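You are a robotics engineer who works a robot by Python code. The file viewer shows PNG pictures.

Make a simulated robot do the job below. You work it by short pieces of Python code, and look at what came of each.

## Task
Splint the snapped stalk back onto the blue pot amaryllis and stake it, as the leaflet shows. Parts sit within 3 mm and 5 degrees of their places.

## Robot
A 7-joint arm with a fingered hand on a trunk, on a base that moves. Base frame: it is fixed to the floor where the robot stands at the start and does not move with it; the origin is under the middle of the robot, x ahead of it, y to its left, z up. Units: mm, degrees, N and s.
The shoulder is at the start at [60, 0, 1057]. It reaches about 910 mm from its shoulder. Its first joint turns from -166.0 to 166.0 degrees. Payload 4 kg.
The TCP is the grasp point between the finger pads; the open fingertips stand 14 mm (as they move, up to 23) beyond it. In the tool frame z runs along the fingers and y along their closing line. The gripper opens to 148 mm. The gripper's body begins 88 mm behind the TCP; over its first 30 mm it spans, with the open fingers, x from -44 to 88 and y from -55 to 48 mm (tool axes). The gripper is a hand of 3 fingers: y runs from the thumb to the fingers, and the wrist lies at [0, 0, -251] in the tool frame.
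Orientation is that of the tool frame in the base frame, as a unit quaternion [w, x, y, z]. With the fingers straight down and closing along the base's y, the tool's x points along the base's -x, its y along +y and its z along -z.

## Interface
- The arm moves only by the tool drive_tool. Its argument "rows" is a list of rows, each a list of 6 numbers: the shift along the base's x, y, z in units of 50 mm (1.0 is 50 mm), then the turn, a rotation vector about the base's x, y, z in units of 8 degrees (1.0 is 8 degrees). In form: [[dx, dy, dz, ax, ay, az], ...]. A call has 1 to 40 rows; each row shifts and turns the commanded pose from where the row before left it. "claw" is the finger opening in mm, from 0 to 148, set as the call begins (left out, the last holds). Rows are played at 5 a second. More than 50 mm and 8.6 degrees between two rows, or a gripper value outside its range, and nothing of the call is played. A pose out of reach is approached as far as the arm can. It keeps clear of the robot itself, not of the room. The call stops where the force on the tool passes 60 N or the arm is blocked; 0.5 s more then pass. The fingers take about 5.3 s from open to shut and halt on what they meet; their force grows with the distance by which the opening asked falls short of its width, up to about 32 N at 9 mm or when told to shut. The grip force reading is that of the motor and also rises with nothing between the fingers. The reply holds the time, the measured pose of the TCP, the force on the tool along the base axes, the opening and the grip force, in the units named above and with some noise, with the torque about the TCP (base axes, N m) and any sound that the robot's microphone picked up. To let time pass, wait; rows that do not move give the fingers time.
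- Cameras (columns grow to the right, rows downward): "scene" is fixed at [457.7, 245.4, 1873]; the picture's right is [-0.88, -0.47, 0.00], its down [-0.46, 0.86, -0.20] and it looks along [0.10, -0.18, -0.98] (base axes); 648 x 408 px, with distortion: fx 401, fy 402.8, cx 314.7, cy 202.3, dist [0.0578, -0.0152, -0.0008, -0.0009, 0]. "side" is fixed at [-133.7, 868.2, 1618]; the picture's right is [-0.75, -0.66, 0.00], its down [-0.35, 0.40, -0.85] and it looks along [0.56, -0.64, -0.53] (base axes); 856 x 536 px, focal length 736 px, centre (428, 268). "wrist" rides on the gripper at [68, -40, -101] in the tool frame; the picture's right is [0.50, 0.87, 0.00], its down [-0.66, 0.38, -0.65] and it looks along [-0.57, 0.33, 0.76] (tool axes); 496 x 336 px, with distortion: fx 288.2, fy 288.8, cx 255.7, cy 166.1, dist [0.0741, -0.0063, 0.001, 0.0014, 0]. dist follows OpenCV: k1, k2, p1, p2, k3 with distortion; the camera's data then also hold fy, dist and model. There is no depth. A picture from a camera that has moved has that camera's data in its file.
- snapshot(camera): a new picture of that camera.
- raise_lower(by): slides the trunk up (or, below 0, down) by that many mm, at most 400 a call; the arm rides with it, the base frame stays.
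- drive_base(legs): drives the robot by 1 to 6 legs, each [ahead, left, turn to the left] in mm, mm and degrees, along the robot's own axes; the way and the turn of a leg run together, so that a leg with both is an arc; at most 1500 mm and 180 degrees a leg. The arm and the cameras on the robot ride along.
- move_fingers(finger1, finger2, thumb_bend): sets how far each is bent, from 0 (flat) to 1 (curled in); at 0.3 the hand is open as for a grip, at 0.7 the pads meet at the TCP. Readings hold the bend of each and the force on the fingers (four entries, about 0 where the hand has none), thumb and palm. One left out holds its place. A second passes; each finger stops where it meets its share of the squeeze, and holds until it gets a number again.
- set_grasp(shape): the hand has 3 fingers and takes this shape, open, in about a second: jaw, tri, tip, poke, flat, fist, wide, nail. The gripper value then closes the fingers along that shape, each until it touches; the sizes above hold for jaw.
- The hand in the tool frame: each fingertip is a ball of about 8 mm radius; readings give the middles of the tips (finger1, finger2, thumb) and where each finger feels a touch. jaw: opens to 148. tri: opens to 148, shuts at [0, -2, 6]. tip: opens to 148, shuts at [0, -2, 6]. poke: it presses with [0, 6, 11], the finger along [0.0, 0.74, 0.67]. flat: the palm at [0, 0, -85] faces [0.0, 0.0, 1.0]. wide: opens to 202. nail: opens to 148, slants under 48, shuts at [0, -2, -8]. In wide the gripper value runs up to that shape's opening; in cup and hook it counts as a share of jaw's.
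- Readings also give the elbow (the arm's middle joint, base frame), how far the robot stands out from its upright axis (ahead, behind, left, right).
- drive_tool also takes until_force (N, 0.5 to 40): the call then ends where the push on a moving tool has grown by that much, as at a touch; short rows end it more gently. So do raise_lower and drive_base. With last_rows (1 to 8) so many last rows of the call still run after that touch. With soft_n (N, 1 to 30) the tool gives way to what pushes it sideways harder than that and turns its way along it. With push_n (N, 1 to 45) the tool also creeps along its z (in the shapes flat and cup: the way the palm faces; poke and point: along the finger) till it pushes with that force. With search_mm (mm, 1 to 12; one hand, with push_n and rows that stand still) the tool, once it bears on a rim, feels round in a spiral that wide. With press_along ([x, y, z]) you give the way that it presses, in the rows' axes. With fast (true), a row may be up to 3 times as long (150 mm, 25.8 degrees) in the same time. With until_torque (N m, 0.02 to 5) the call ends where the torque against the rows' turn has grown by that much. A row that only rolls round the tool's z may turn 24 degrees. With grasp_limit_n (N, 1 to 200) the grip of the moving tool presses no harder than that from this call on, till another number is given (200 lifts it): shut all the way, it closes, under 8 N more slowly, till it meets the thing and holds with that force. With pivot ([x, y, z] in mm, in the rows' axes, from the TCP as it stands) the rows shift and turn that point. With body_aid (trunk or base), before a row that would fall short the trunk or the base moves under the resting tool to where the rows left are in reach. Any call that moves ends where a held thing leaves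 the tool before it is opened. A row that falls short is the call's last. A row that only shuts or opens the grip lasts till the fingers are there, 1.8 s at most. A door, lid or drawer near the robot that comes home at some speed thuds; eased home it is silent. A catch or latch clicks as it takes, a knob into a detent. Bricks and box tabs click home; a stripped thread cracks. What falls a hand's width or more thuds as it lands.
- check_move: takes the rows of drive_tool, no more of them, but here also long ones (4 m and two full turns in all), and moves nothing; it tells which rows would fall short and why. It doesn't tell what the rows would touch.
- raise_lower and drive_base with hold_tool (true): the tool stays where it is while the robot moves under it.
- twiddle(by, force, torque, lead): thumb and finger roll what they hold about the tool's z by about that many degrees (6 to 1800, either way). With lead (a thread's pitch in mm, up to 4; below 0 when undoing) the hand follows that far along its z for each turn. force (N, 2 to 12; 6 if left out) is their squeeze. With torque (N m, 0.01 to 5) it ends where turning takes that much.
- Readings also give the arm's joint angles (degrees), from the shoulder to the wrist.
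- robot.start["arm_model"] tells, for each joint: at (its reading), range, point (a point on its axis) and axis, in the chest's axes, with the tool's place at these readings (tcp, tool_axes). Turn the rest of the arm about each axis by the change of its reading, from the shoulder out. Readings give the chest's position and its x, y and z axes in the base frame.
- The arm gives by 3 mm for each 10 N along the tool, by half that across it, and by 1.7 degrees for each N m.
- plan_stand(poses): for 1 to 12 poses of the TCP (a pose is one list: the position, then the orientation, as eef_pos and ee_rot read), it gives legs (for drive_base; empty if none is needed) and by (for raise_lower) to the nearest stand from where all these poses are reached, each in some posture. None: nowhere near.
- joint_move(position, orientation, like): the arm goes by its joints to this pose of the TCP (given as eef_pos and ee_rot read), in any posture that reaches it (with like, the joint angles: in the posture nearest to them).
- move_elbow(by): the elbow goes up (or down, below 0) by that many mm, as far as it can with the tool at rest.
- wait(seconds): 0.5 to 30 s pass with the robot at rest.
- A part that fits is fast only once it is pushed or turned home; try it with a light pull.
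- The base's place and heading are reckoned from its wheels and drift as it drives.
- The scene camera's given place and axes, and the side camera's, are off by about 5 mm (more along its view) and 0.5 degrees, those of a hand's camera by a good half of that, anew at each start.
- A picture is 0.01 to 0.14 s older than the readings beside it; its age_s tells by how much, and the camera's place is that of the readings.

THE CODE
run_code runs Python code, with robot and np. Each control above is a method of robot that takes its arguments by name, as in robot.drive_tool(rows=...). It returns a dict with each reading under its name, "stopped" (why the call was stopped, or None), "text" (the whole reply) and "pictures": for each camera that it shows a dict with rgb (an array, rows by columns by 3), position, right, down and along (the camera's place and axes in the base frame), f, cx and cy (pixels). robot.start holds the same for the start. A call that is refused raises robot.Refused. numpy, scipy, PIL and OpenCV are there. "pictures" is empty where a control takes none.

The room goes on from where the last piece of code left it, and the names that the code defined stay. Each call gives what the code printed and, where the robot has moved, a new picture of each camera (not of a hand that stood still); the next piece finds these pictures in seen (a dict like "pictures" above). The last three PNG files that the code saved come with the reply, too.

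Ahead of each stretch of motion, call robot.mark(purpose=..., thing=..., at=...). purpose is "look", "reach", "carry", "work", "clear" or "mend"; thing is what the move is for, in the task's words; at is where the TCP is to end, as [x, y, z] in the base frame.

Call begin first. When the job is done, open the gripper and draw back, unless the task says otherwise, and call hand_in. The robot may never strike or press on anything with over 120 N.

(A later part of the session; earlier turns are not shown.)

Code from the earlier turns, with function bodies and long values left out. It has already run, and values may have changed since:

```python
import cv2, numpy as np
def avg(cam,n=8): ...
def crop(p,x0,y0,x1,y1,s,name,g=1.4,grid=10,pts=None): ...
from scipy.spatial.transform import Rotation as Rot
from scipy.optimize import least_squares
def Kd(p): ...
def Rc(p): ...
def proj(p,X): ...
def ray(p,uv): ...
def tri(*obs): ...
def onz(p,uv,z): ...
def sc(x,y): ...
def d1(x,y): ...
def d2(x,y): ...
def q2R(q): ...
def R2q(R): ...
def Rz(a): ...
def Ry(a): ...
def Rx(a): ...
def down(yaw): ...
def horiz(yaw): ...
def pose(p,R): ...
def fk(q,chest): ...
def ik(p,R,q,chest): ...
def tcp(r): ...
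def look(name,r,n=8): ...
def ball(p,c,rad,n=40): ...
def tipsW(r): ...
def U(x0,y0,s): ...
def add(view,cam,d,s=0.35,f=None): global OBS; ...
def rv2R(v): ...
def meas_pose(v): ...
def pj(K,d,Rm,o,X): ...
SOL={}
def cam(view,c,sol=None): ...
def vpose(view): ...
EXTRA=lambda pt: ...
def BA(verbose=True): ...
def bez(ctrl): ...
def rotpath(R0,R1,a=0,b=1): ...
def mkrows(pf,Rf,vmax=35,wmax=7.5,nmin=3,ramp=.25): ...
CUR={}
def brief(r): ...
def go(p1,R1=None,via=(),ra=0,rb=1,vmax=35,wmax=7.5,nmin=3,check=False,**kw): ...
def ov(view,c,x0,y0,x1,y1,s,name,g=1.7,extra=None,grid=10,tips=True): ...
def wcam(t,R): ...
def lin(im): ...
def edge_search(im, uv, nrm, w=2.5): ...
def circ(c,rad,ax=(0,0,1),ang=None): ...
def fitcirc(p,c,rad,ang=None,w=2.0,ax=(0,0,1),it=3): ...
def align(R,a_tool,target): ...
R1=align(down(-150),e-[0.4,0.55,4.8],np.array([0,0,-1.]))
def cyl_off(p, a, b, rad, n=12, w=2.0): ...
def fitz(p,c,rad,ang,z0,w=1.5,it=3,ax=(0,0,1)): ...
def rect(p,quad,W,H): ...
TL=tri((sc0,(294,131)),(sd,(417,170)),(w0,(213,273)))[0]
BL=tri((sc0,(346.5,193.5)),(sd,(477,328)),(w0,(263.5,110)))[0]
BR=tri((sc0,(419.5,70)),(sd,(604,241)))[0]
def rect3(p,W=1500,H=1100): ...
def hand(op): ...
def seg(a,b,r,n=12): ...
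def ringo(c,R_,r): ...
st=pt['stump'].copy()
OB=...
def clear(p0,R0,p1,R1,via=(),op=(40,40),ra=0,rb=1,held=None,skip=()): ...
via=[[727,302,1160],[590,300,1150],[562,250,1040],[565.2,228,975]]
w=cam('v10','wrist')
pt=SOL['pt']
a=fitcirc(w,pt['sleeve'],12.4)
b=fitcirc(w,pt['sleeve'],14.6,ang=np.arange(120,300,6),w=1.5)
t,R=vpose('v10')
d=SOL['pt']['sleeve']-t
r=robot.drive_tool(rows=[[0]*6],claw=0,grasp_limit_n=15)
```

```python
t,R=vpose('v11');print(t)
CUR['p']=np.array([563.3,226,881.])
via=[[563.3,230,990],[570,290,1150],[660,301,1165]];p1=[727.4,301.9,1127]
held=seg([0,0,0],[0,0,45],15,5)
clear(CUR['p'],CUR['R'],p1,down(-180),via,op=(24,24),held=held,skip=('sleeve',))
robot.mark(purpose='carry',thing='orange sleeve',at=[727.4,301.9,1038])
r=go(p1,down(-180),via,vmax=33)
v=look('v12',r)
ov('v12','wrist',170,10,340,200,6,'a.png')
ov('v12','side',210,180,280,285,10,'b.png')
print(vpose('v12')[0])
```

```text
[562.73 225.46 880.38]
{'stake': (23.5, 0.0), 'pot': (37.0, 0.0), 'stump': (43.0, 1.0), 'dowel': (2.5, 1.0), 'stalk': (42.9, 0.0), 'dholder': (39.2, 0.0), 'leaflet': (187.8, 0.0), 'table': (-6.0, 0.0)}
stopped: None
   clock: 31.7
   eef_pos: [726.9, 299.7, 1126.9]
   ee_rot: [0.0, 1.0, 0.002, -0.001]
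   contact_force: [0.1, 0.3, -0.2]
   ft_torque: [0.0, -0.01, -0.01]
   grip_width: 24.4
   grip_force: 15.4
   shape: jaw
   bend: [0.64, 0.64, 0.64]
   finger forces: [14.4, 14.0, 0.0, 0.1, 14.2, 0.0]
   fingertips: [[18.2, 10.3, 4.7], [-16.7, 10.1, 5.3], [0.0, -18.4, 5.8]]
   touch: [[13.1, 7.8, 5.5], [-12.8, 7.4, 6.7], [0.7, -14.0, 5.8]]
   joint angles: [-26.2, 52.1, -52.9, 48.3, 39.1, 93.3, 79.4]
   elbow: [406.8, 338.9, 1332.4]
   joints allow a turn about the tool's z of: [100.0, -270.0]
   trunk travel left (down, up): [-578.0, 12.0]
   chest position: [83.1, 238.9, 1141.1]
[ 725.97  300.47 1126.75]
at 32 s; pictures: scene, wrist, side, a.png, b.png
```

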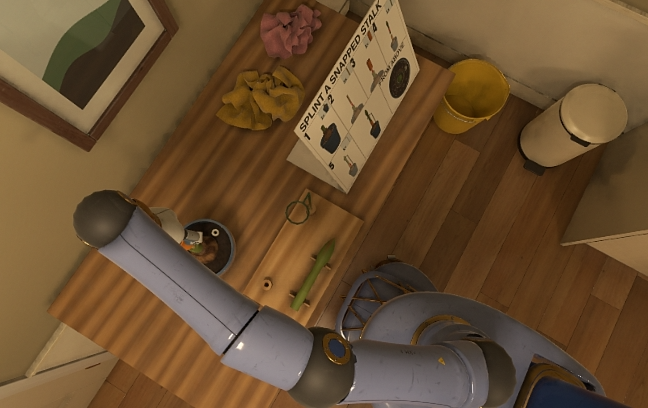

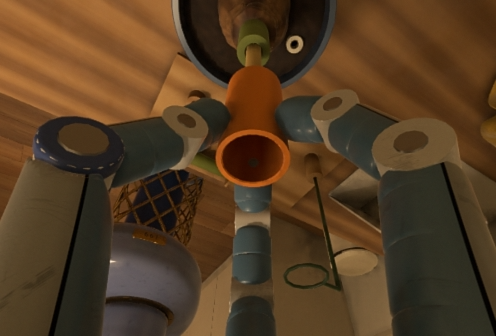

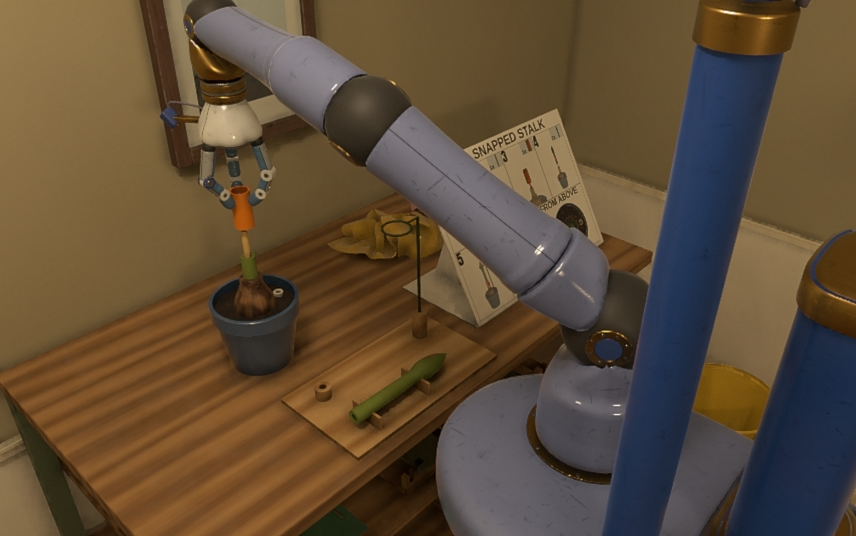

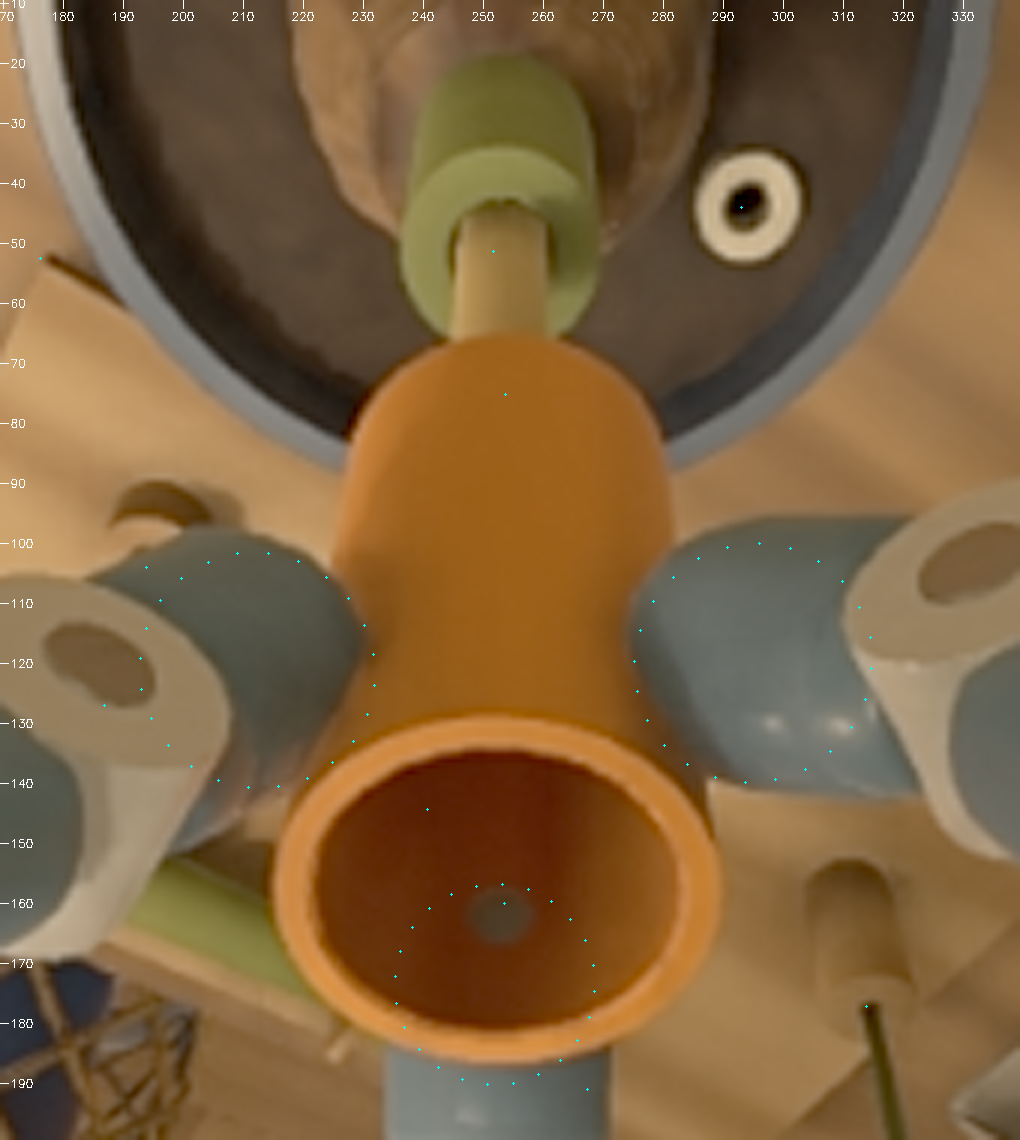

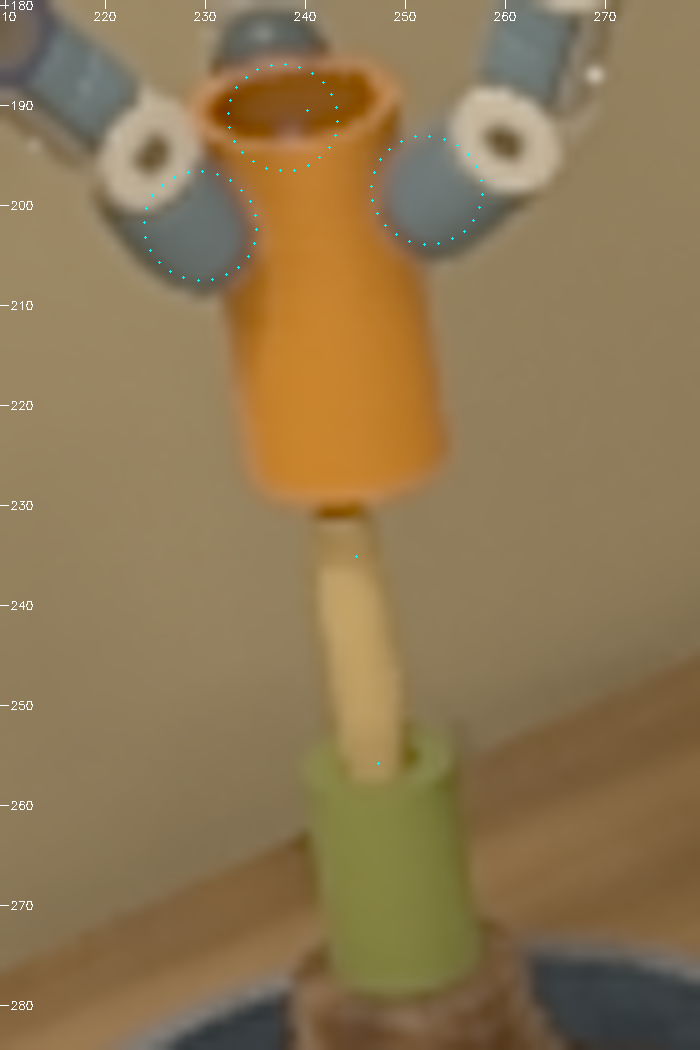

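```python
w=cam('v12','wrist');pt=SOL['pt']
a=fitcirc(w,pt['stump'],11.5,ang=np.arange(-100,160,6));c=fitcirc(w,pt['socket'],8.1,w=1.8);g=fitcirc(w,pt['ring'],23.5,w=1.2);print(a,c,g)
add('v12','wrist',{'stump':a[2],'socket':c[2]},.25);add('v12','wrist',{'stakehole':(314.6,177.3),'bD':(176.7,52.8)},.6)
BA(False);t,R=vpose('v12');print(t,SOL['pt']['stump'],SOL['pt']['socket'])
def sil(p,a,b,rad,n=8,sides=(1,-1)):
    a=np.array(a,float);b=np.array(b,float);ax=(b-a)/np.linalg.norm(b-a)
    v=a-p['position'];v=v-ax*(v@ax);d=np.linalg.norm(v);v/=d;nv=np.cross(v,ax)
    X=np.vstack([np.linspace(a,b,n)-v*rad**2/d+sg*nv*rad*np.sqrt(1-rad**2/d**2) for sg in sides]);return p,X,X+ax*.5
def arc(p,c,rad,ax,ang): ang=np.array(ang,float);return p,circ(c,rad,ax,ang),circ(c,rad,ax,ang+.5)
def fitmodel(model,x0,prior=None,ws=(3,2,1.5,1.2),smin=3):
    x=np.array(x0,float)
    for w_ in ws:
        E=[]
        for p,X,X2 in model(x):
            uv=proj(p,X);tg=proj(p,X2)-uv;n=np.c_[tg[:,1],-tg[:,0]];n/=np.linalg.norm(n,axis=1)[:,None]
            e,s=edge_search(p['rgb'],uv,n,w_);E.append((e,n,np.clip(s/ (2*smin),0,1)*(s>smin/2)))
        def f(y):
            res=[((proj(p,X)-e)*n).sum(1)*wt/.4 for (p,X,_),(e,n,wt) in zip(model(y),E)]
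            if prior is not None:res.append(prior(y))
            return np.concatenate(res)
        o=least_squares(f,x,loss='cauchy',f_scale=1.5,diff_step=None);x=o.x
    return x,np.sqrt(np.diag(np.linalg.pinv(o.jac.T@o.jac))),np.median(abs(o.fun))*.4
w=cam('v12','wrist');sd=cam('v12','side')
def axv(a,b): v=np.array([np.radians(a),np.radians(b),1]);return v/np.linalg.norm(v)
def msl(x):
    B=x[:3];ax=axv(x[3],x[4]);T=B+ax*x[5]
    return [arc(w,T,x[7],ax,range(0,360,12)),arc(w,T,x[6],ax,range(120,300,12)),arc(w,B,x[6],ax,range(-35,100,8)),sil(w,B+ax*3,B+ax*18,x[6],4),
            sil(sd,B+ax*4,B+ax*28,x[8],8),arc(sd,B,x[8],ax,range(80,215,15)),arc(sd,T,x[7],ax,range(0,360,30))]
x0=[*(t-[0,0,53]),0,0,60.3,14.9,12.4,14.9]
x,s,m=fitmodel(msl,x0,lambda y:(y[5:]-np.array(x0[5:]))/[.5,.1,.1,.4]);print(x,s,m)
SL=x;print('bottom - stump',x[:3]-SOL['pt']['stump'],'in tool',R.T@(x[:3]-t))
def showfit(M,p,box,s,name): crop(p,*box,s,name,g=1.6,pts=np.vstack([proj(p,X) for q,X,_ in M if q is p]))
showfit(msl(x),w,(200,50,310,200),7,'a.png');showfit(msl(x),sd,(215,175,270,240),14,'b.png')
```

```text
(array([ 727.31,  300.93, 1019.91]), np.float64(11.56), array([253.  ,  51.99]), 0.11) (array([726.13, 254.22, 930.4 ]), np.float64(8.18), array([294.21,  44.2 ]), 0.08) (array([ 559.14,  135.29, 1062.8 ]), np.float64(23.45), array([306.23, 278.02]), 0.31)
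[ 725.86  301.04 1126.61] [ 727.21  301.61 1019.92] [725.81 254.9  930.29]
[ 725.61  299.51 1074.08    0.29    0.87   60.03   15.06   12.34   14.74] [0.12 0.09 0.24 0.15 0.11 0.28 0.06 0.05 0.15] 0.19559818394755504
bottom - stump [-1.6  -2.1  54.16] in tool [-0.11  1.54 52.53]
at 32 s; pictures: a.png, b.png
```

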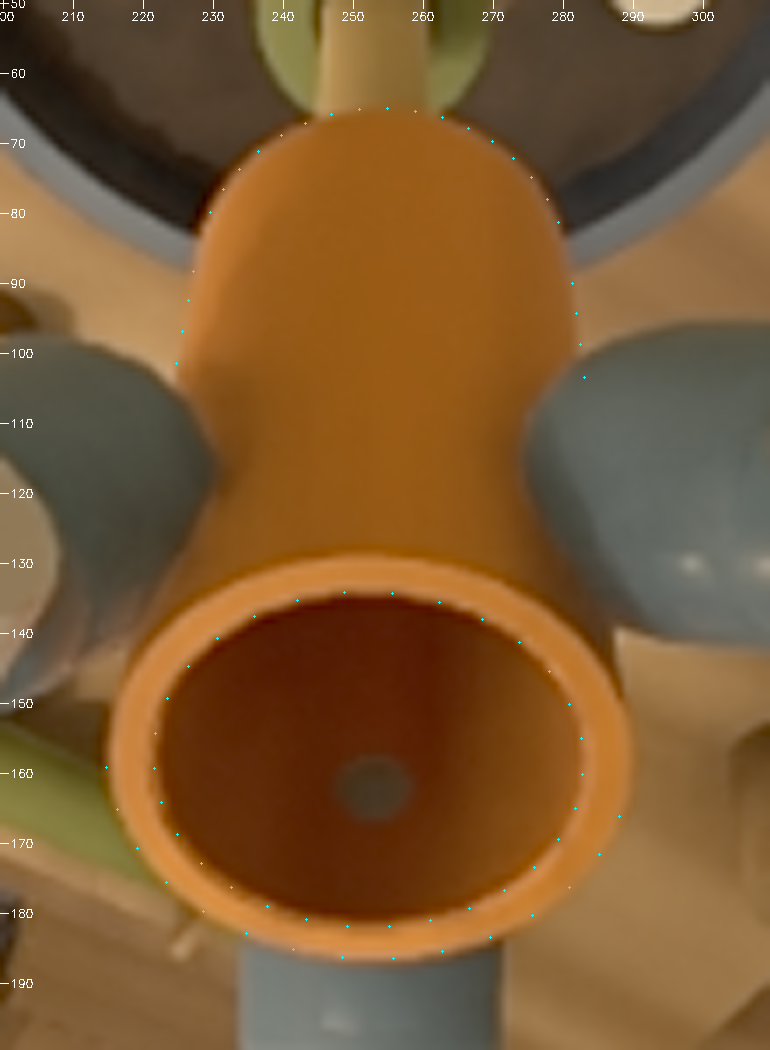

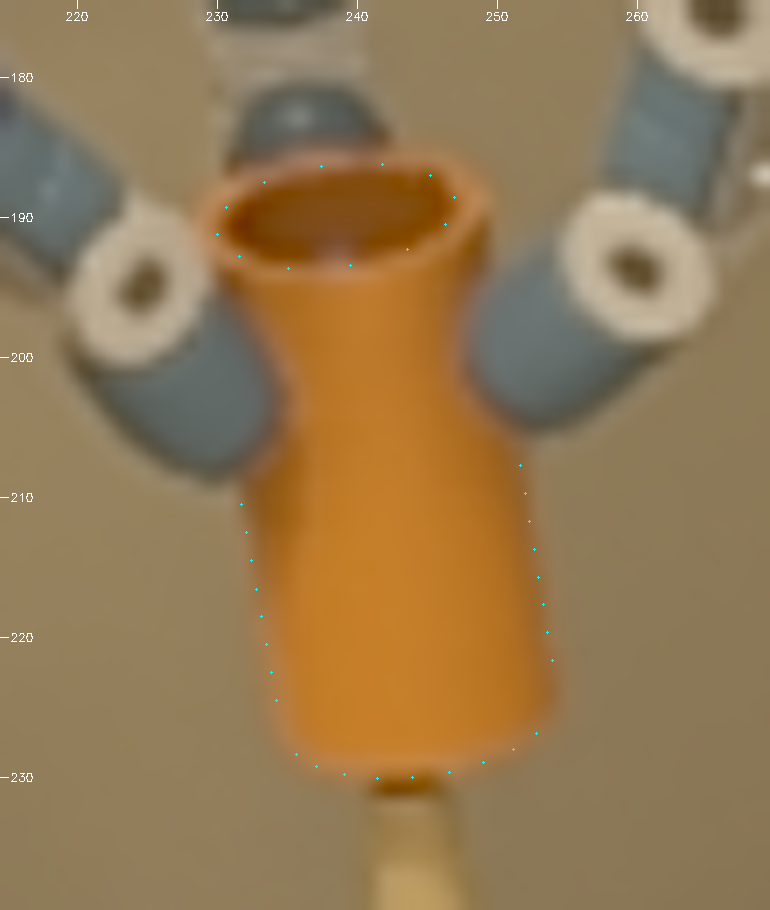

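```python
t,R=vpose('v12');CUR['p'],CUR['R']=t.copy(),R.copy()
eS=R.T@(SL[:3]-t);aS=R.T@axv(SL[3],SL[4])
R1=align(R,aS,np.array([0,0,1.]));p1=SOL['pt']['stump']+[0,0,6]-R1@eS;print(p1)
robot.mark(purpose='carry',thing='orange sleeve',at=[float(p1[0]),float(p1[1]),1038])
r=go(p1,R1,via=[p1+[0,0,35]],vmax=12)
v=look('v13',r)
w=cam('v13','wrist');pt=SOL['pt']
c=fitcirc(w,pt['socket'],8.1,w=2.2);print(c)
add('v13','wrist',{'socket':c[2]},.25)
ov('v13','wrist',170,10,340,200,6,'a.png')
ov('v13','side',210,200,280,295,10,'b.png')
```

```text
[ 727.2   302.34 1078.47]
stopped: None
   clock: 33.4
   eef_pos: [728.9, 302.4, 1078.3]
   ee_rot: [-0.009, 1.0, 0.001, 0.004]
   contact_force: [0.2, 0.1, -0.4]
   ft_torque: [0.01, -0.01, -0.01]
   grip_width: 24.4
   grip_force: 15.2
   shape: jaw
   bend: [0.64, 0.64, 0.64]
   finger forces: [13.9, 14.7, 0.0, 0.0, 14.5, 0.1]
   fingertips: [[17.0, 10.0, 4.3], [-16.7, 10.1, 5.3], [0.0, -18.4, 5.8]]
   touch: [[13.1, 8.2, 5.1], [-13.3, 7.2, 5.6], [-0.4, -13.7, 5.6]]
   joint angles: [-28.2, 52.8, -51.6, 56.6, 39.8, 85.2, 77.0]
   elbow: [403.9, 347.4, 1326.1]
   joints allow a turn about the tool's z of: [100.0, -270.0]
   trunk travel left (down, up): [-578.0, 12.0]
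   chest position: [83.2, 238.9, 1141.1]
(array([725.69, 255.02, 930.29]), np.float64(8.08), array([300.5 ,  70.47]), 0.1)
at 33 s; pictures: scene, wrist, side, a.png, b.png
```

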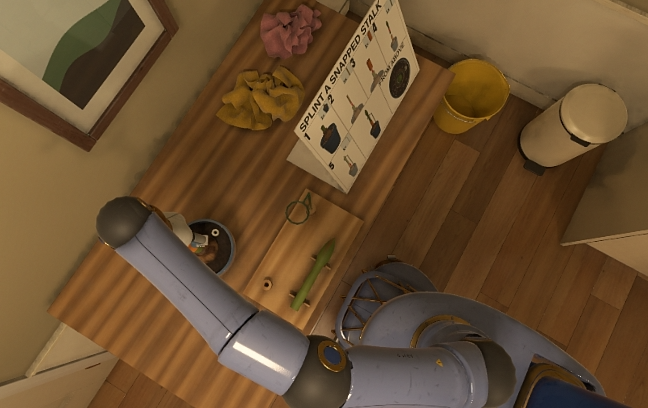

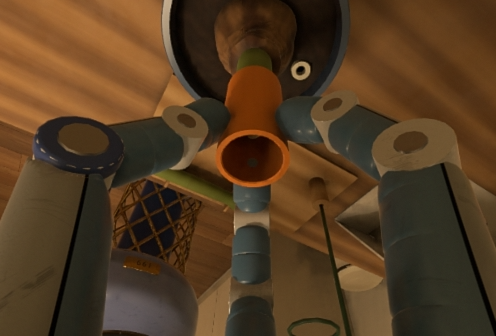

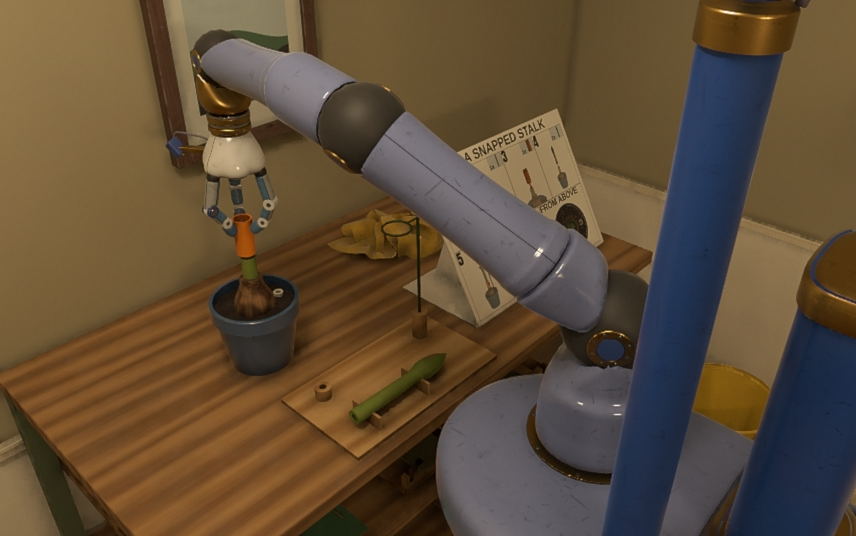

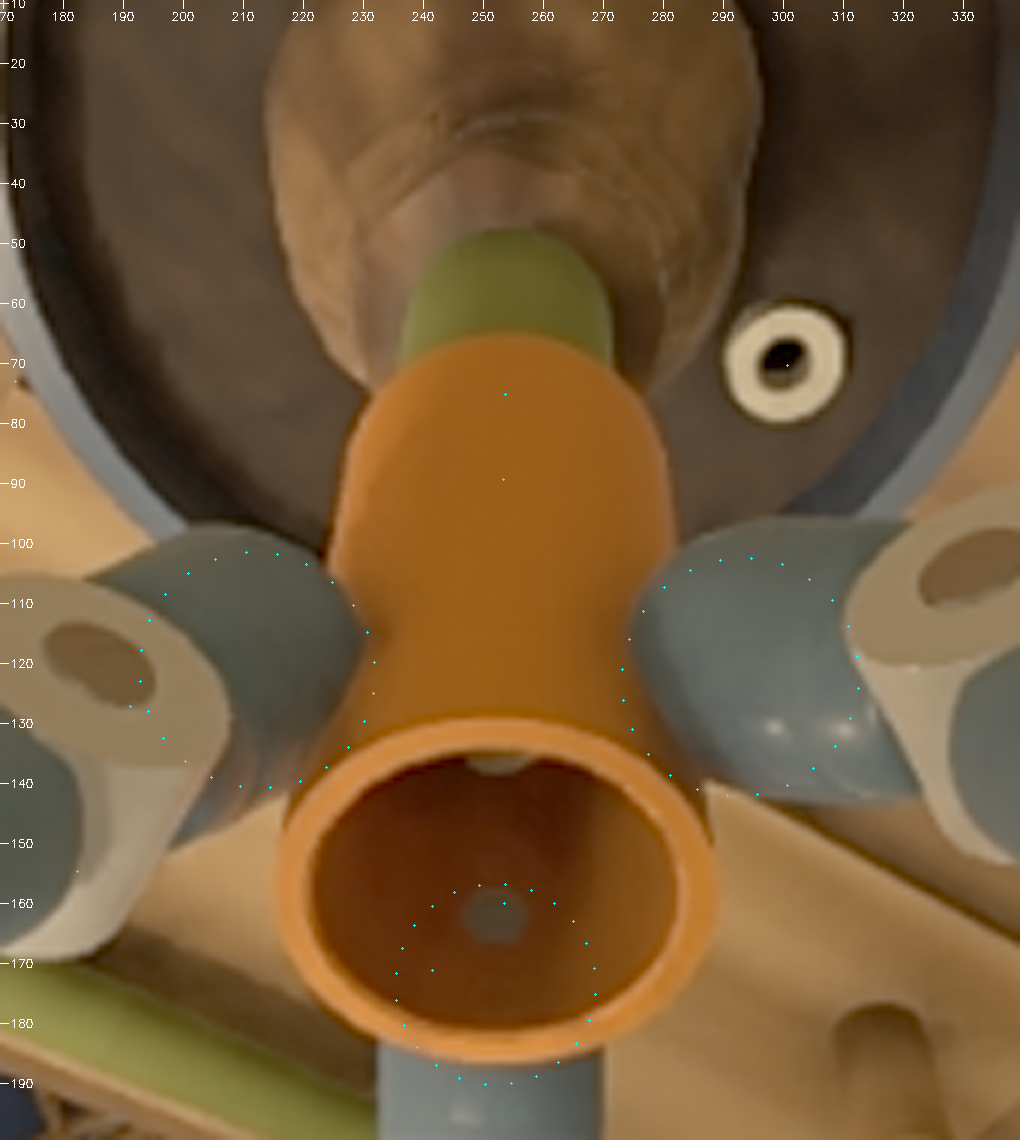

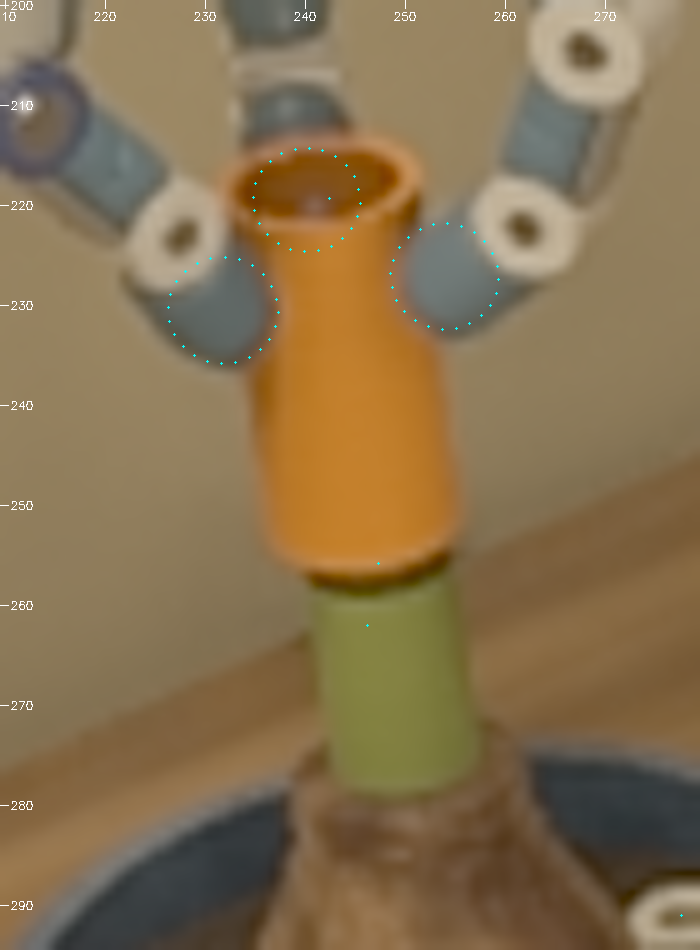

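```python
BA(False);t,R=vpose('v13');w=cam('v13','wrist');sd=cam('v13','side');st=SOL['pt']['stump']
x0=[*(t+R@eS),0,0,60.1,15,12.4,14.8]
x,s,m=fitmodel(msl,x0,lambda y:(y[5:]-np.array(x0[5:]))/[.5,.1,.1,.4]);print(t,x,s,m)
print('bottom - stump',x[:3]-st, 'by tool',t+R@eS-st)
print('foot',fitcirc(w,[st[0],st[1],984.7],11.5,ang=np.arange(-40,105,6))[0]-st)
y,s,m=fitmodel(lambda y:[sil(sd,st+[y[0]*.54,y[0]*.84,-30],st+[y[0]*.54,y[0]*.84,-8],y[1],10)],[0,11.5],smin=1);print('stump side offset',y,s)
```

```text
[ 728.49  302.4  1078.53] [ 728.8   301.89 1026.43   -0.13   -0.01   59.99   15.01   12.3    14.6 ] [0.11 0.08 0.23 0.16 0.11 0.27 0.05 0.06 0.15] 0.10715144895921974
bottom - stump [1.61 0.25 6.49] by tool [1.54 0.1  6.05]
foot [  0.45   0.02 -35.23]
stump side offset [-0.09 11.62] [0.18 0.18]
at 33 s; pictures: none, as the robot has not moved
```

```python
CUR['p'],CUR['R']=t.copy(),R.copy();p0=t.copy();d=np.array([-1.15,-.2,0])
robot.mark(purpose='work',thing='orange sleeve over the stump',at=[727.3,302.2,1037])
r=go(p0+d+[0,0,-48],via=[p0+d+[0,0,-.5],p0+d+[0,0,-1],p0+d+[0,0,-2],p0+d+[0,0,-3]],vmax=4,until_force=7)
v=look('v14',r)
ov('v14','wrist',170,10,340,200,6,'a.png')
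ov('v14','side',210,215,280,310,10,'b.png')
t,R=vpose('v14');print(t,t+R@eS)
```

```text
stopped: stopped in row 17: the force on the tool changed by as much as was asked; the commanded pose now lies on the row's line, as far along as the tool got
   clock: 37.2
   eef_pos: [727.9, 303.3, 1036.6]
   ee_rot: [-0.009, 1.0, 0.001, 0.004]
   contact_force: [-0.3, -1.4, 1.8]
   ft_torque: [0.02, 0.0, 0.01]
   grip_width: 25.1
   grip_force: 14.8
   shape: jaw
   bend: [0.64, 0.64, 0.64]
   finger forces: [14.2, 15.1, 0.0, 0.1, 14.2, 0.1]
   fingertips: [[18.0, 9.5, 4.8], [-16.3, 9.9, 5.0], [0.0, -18.4, 5.8]]
   touch: [[13.5, 7.1, 5.1], [-13.3, 6.2, 4.9], [0.5, -14.8, 4.6]]
   joint angles: [-30.2, 55.1, -52.4, 62.2, 42.4, 79.8, 74.5]
   elbow: [406.7, 359.8, 1318.2]
   joints allow a turn about the tool's z of: [100.0, -270.0]
   trunk travel left (down, up): [-578.0, 12.0]
   chest position: [82.8, 238.5, 1143.0]
   stopped in row 17: the force on the tool changed by as much as was asked; the commanded pose now lies on the row's line, as far along as the tool got
[ 727.43  303.23 1037.07] [727.71 302.64 984.52]
at 37 s; pictures: scene, wrist, side, a.png, b.png
```

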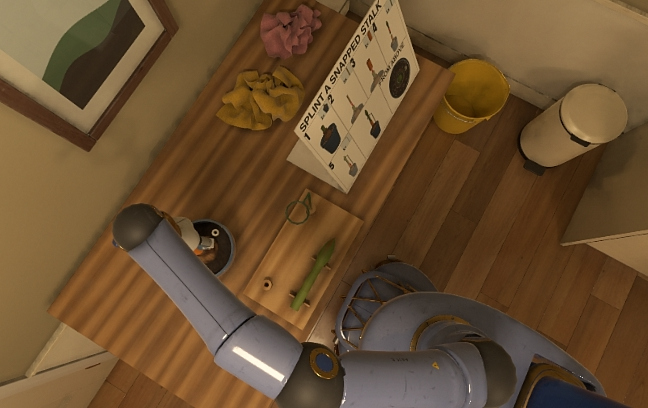

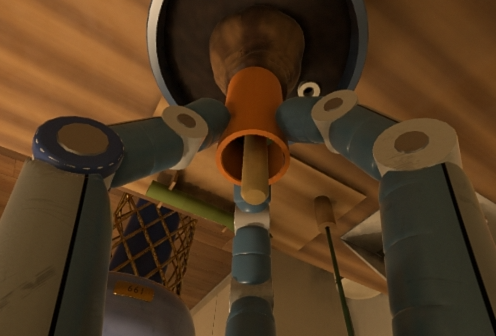

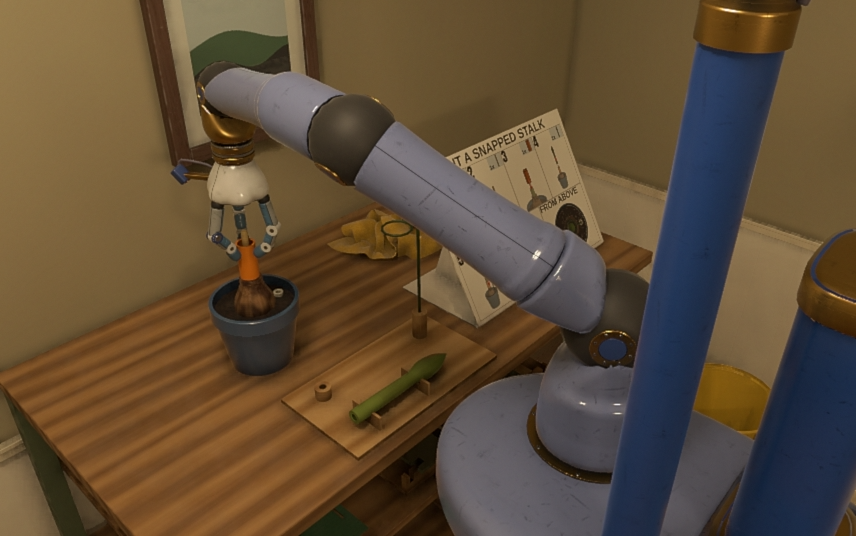

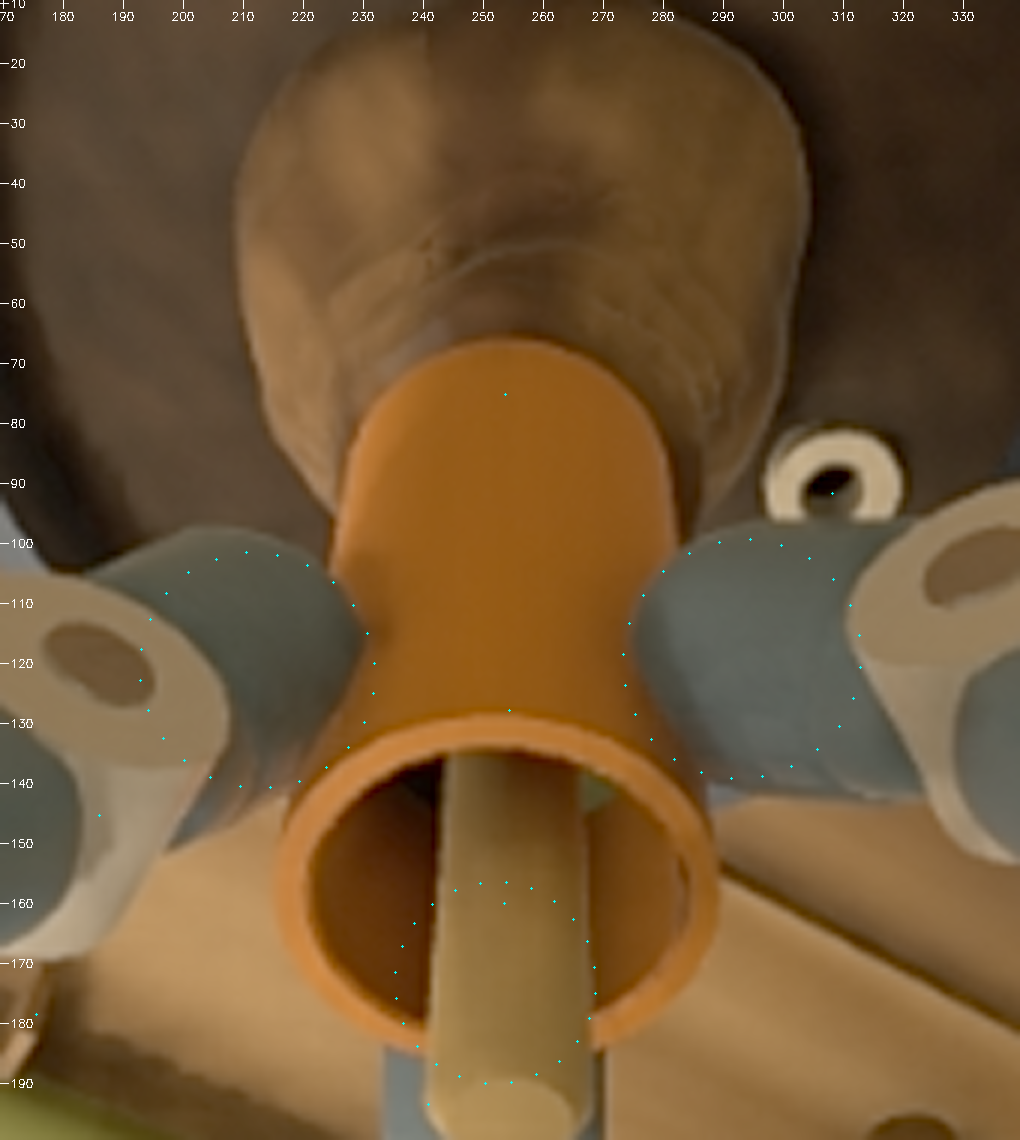

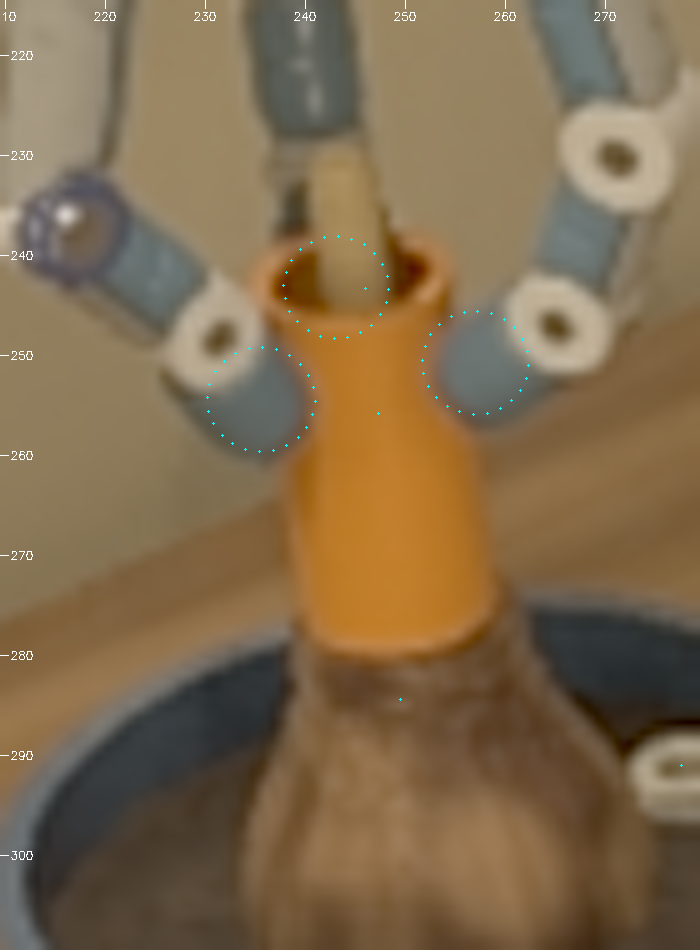

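```python
pt=SOL['pt']
cs={k:cam(*k) for k in [('v0','side'),('v0','scene'),('v0','wrist'),('v1','wrist'),('v2','wrist'),('v3','wrist'),('v4','wrist')]}
def stalk_pts(x):
    return lambda y:np.array([x[0]+np.radians(x[2])*(y-245),y,x[1]+np.radians(x[3])*(y-245)])
def mst(x):
    P_=stalk_pts(x);M=[]
    for k,p in cs.items():
        hi=278 if k[0] not in('v3','v4') else 262
        M.append(sil(p,P_(212),P_(hi),x[4],12))
        if k[0] not in('v3','v4'):M.append(sil(p,P_(303),P_(320),x[4],4))
    return M
x,s,m=fitmodel(mst,[475.3,852.4,2.1,0,11.5]);print(x,s,m);STK=x
sd=cs[('v0','side')];s0=cs[('v0','scene')];w1=cs[('v1','wrist')];f1=U(130,0,5)
print(tri((sd,d2(646,888)),(s0,sc(1024,534)),(w1,f1(797,172))))
print(tri((sd,d2(404,1064)),(s0,sc(896,757)),(w1,f1(1056,360))))
print(tri((sd,d2(510,815)),(s0,sc(904,464)),(w1,f1(684,338))))
print(tri((sd,d2(266,976)),(s0,sc(777,686)),(w1,f1(936,500))))
P_=stalk_pts(x);ax=P_(246)-P_(245)
y,s,m=fitmodel(lambda y:[arc(sd,P_(y[0]),y[1],ax,range(0,360,20))],[325.7,5.8]);print('end',y,s,m)
showfit(mst(x),w1,(225,10,355,110),9,'a.png');showfit(mst(x)+[arc(sd,P_(y[0]),y[1],ax,range(0,360,20))],sd,(340,345,455,435),10,'b.png')
showfit(mst(x),cs[('v4','wrist')],(0,0,170,160),6,'c.png')
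```

```text
[474.79 852.05   2.91  -1.15  11.29] [0.05 0.17 0.11 0.34 0.04] 0.22197819118952378
(array([443.4 , 196.17, 854.14]), [array([-0.1,  0.1]), array([0.3, 0.2]), array([-0.5,  0.5])])
(array([447.72, 300.93, 853.2 ]), [array([-0.5, -0.2]), array([0.2, 0.2]), array([-0.3, -0.2])])
(array([502.59, 194.48, 850.04]), [array([-0.,  0.]), array([0.1, 0. ]), array([-0.1,  0.1])])
(array([505.86, 299.82, 851.96]), [array([ 0.1, -0.1]), array([-0.2,  0. ]), array([ 0.1, -0.2])])
end [326.39   0.38] [0.2  0.28] 0.11794792715136358
at 37 s; pictures: a.png, b.png, c.png
```

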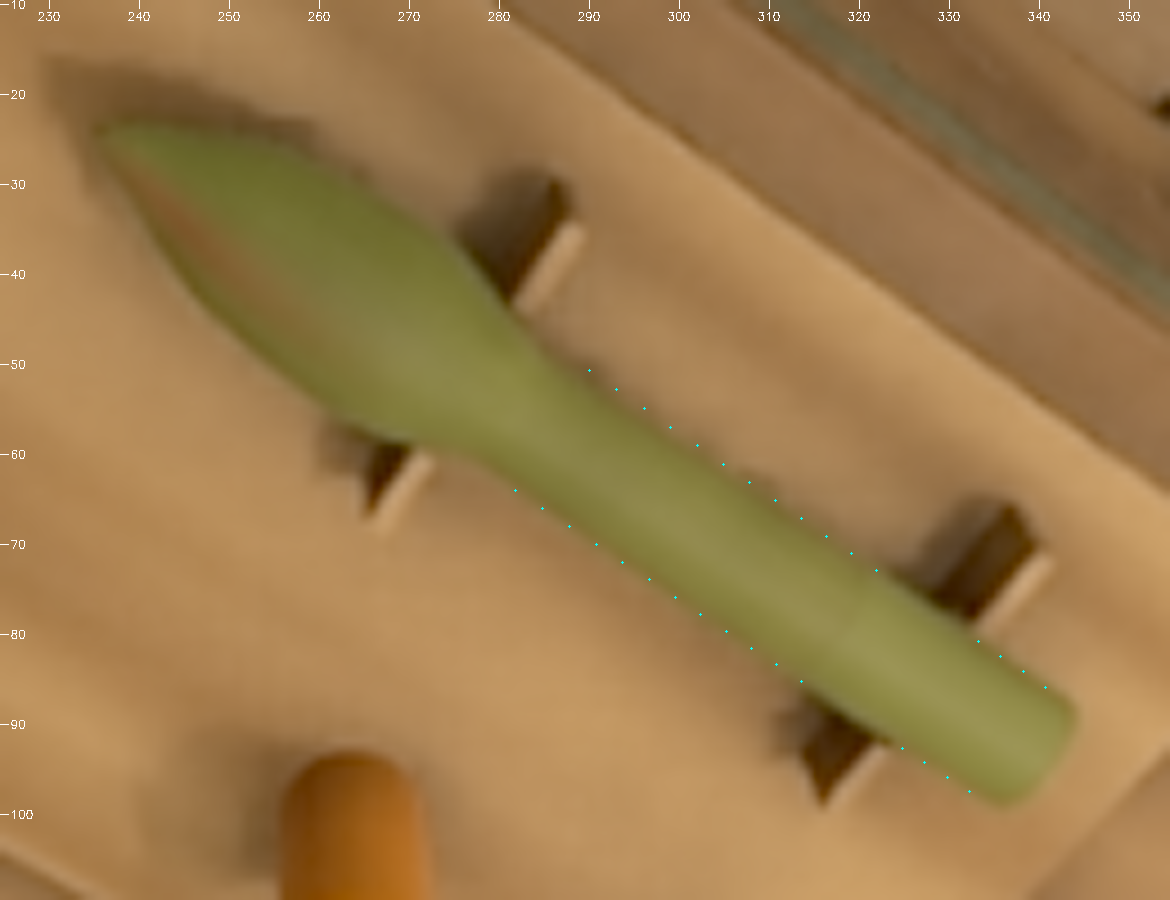

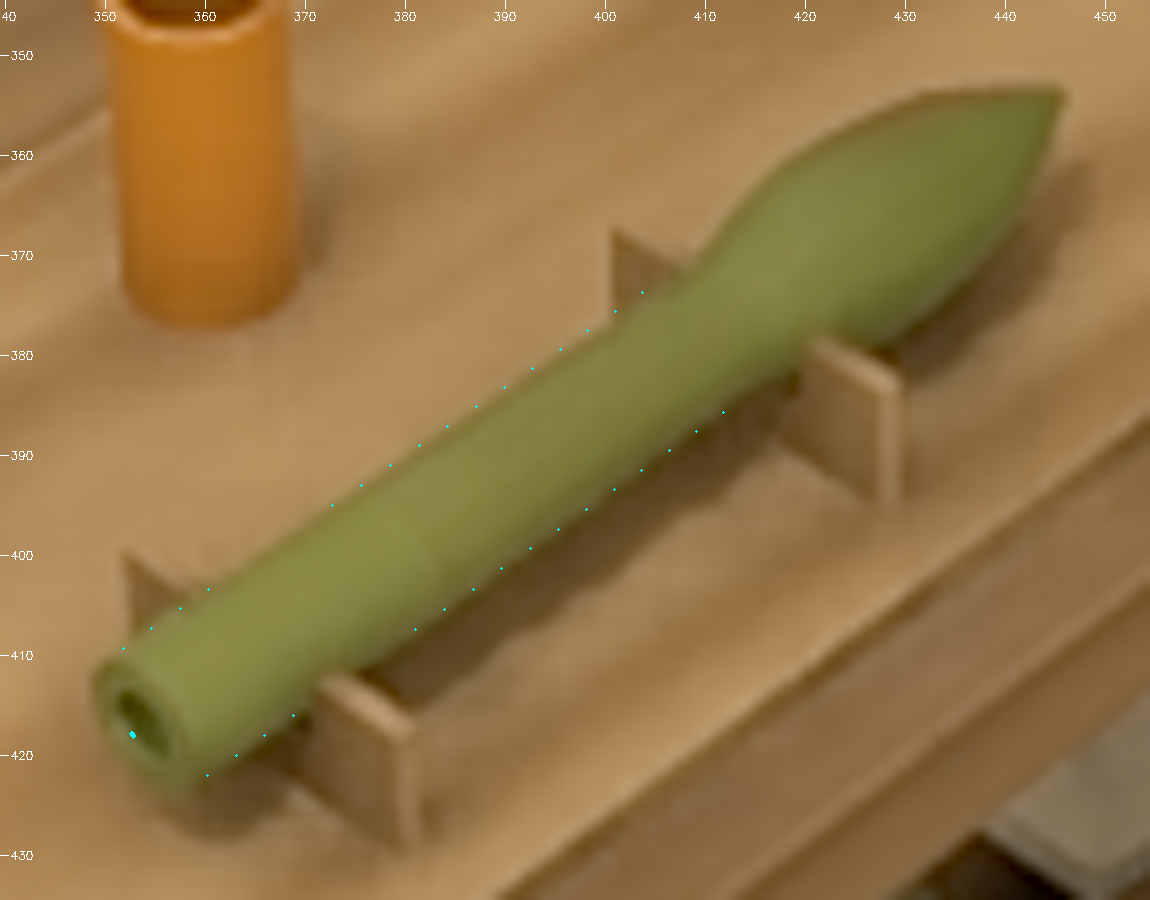

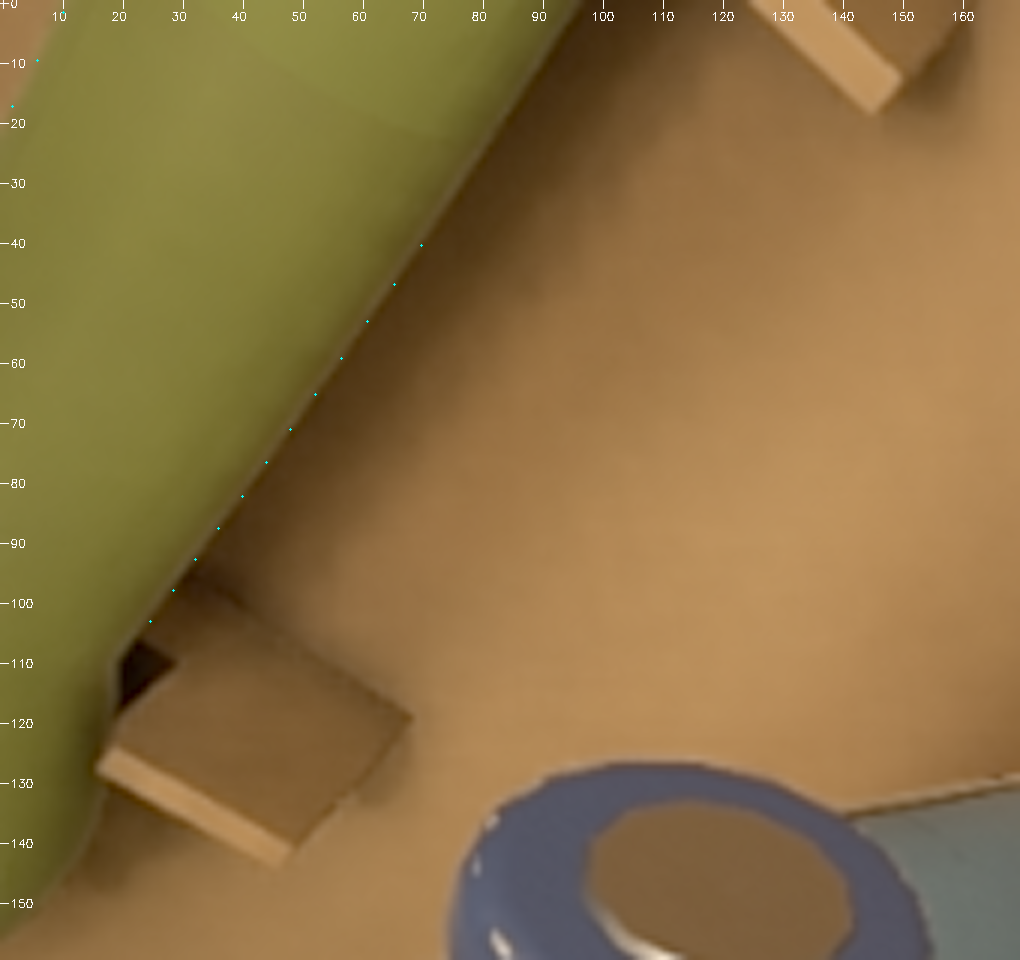

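```python
t,R=vpose('v14');CUR['p'],CUR['R']=np.array([727.4,302.6,1036.5]),R.copy()
st=SOL['pt']['stump'].copy()
OB['sleeve']=np.vstack([ringo(st+[0,0,z],13.5,1.5) for z in(24,18,12,5,-5,-15,-25)])
OB['cradle']=np.vstack([seg([443,196,851],[503,194,851],3),seg([447,301,851],[507,299,851],3)])
RS=down(-272.1);PS=np.array([469.2,247.7,857.3])
via=[[727.4,302.6,1170],[650,310,1130],[480,310,1120],[469.2,250,980]]
clear(CUR['p'],CUR['R'],PS+[0,0,42],RS,via,op=(44,58),ra=.15,rb=.85)
clear(PS+[0,0,42],RS,PS,RS,op=(58,58))
go(PS+[0,0,42],RS,via,ra=.15,rb=.85,check=True)
```

```text
{'stake': (18.9, 0.88), 'pot': (85.4, 0.0), 'stump': (12.8, 0.0), 'dowel': (14.3, 0.07), 'stalk': (25.2, 1.0), 'sleeve': (5.6, 0.0), 'dholder': (76.3, 1.0), 'leaflet': (172.2, 1.0), 'cradle': (33.3, 1.0), 'table': (55.4, 1.0)}
{'stake': (46.3, 0.0), 'pot': (125.8, 0.45), 'stump': (163.7, 0.02), 'dowel': (205.8, 0.0), 'stalk': (3.7, 0.9), 'sleeve': (188.7, 0.0), 'dholder': (55.6, 1.0), 'leaflet': (163.9, 1.0), 'cradle': (4.2, 1.0), 'table': (13.4, 1.0)}
22 every row is in reach
fingertips at the last pose, as now bent (base frame): [[458.0, 230.0, 894.0], [460.0, 265.0, 894.0], [488.0, 247.0, 893.0]]
at 37 s; pictures: scene, wrist, side
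```

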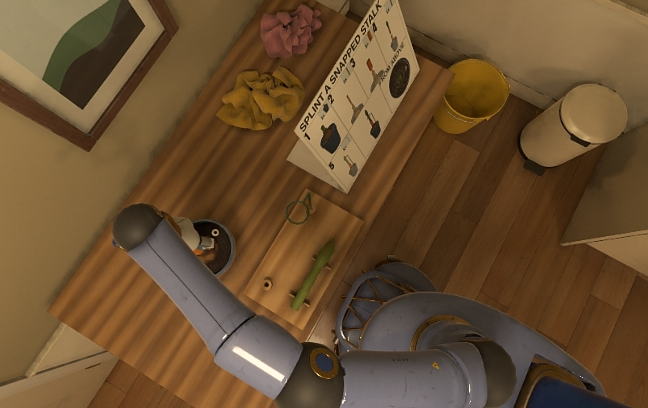

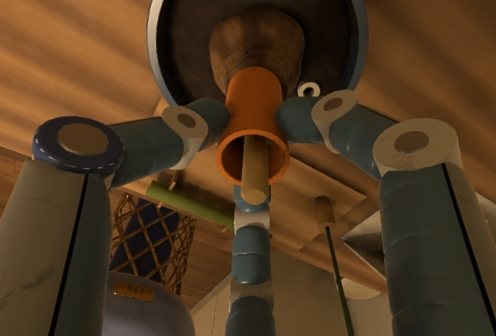

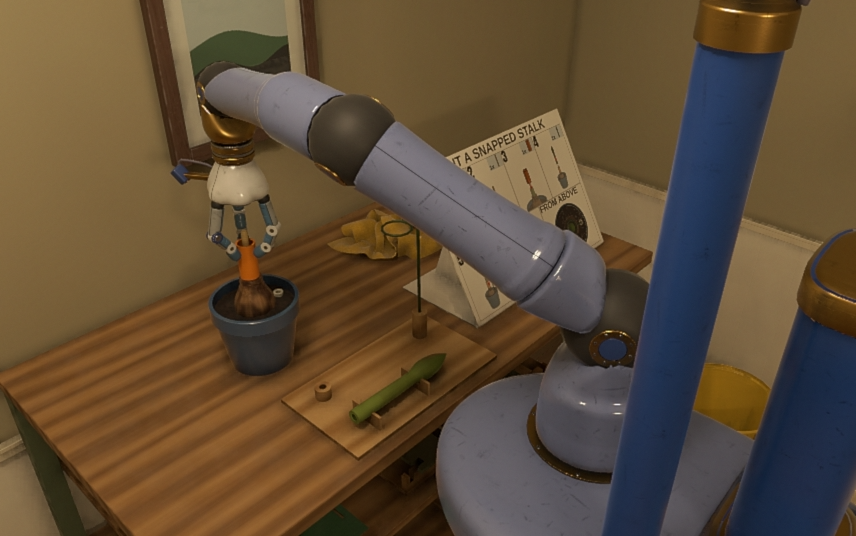

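```python
via=[[727.4,302.6,1170],[650,315,1130],[470,325,1090],[465,262,960]]
clear(CUR['p'],CUR['R'],PS+[0,0,42],RS,via,op=(44,58),ra=.15,rb=.85)
robot.mark(purpose='clear',thing='orange sleeve',at=[727.4,302.6,1037])
r=robot.drive_tool(rows=[[0]*6],claw=42);print(r['stopped'],r['grip_width'],r['eef_pos'],r['contact_force'])
look('v15',r)
robot.mark(purpose='reach',thing='snapped stalk',at=list(map(float,PS)))
r=go(PS+[0,0,42],RS,via,ra=.15,rb=.85,claw=58)
v=look('v16',r)
for k in('T_dend','T_dtop'):SOL['pt'].pop(k,None)
w=cam('v16','wrist');P_=stalk_pts([475.3,852.4,2.1,0])
ov('v16','wrist',0,0,496,336,3,'a.png',grid=20,extra=sil(w,P_(205),P_(325),11.3,25)[1])
ov('v16','side',220,215,460,440,5,'b.png')
print(vpose('v16')[0],Rot.from_matrix(vpose('v16')[1]@RS.T).as_rotvec(degrees=True))
```

```text
{'stake': (25.9, 0.87), 'pot': (85.4, 0.0), 'stump': (12.8, 0.0), 'dowel': (14.2, 0.07), 'stalk': (25.2, 1.0), 'sleeve': (5.6, 0.0), 'dholder': (76.3, 1.0), 'leaflet': (172.2, 1.0), 'cradle': (33.3, 1.0), 'table': (55.4, 1.0)}
None 42.1 [727.4, 302.8, 1034.6] [-0.2, 0.2, -0.5]
stopped: None
   clock: 43.1
   eef_pos: [468.1, 247.0, 898.5]
   ee_rot: [-0.001, -0.693, 0.721, 0.004]
   contact_force: [0.7, 0.1, -0.1]
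   ft_torque: [0.0, 0.02, 0.01]
   grip_width: 58.7
   grip_force: 0.0
   shape: jaw
   bend: [0.54, 0.54, 0.54]
   finger forces: [0.0, 0.0, 0.0, 0.0, 0.0, 0.0]
   fingertips: [[31.5, 19.2, 6.2], [-32.5, 18.8, 5.6], [-0.4, -37.3, 6.5]]
   joint angles: [-57.0, 47.3, -66.1, 133.7, 66.7, 47.3, 124.6]
   elbow: [313.0, 435.6, 1364.3]
   joints allow a turn about the tool's z of: [50.0, -360.0]
   trunk travel left (down, up): [-578.0, 12.0]
   chest position: [82.9, 238.6, 1142.9]
[468.11 247.46 898.79] [ 0.27  0.37 -0.17]
at 43 s; pictures: scene, wrist, side, a.png, b.png
```

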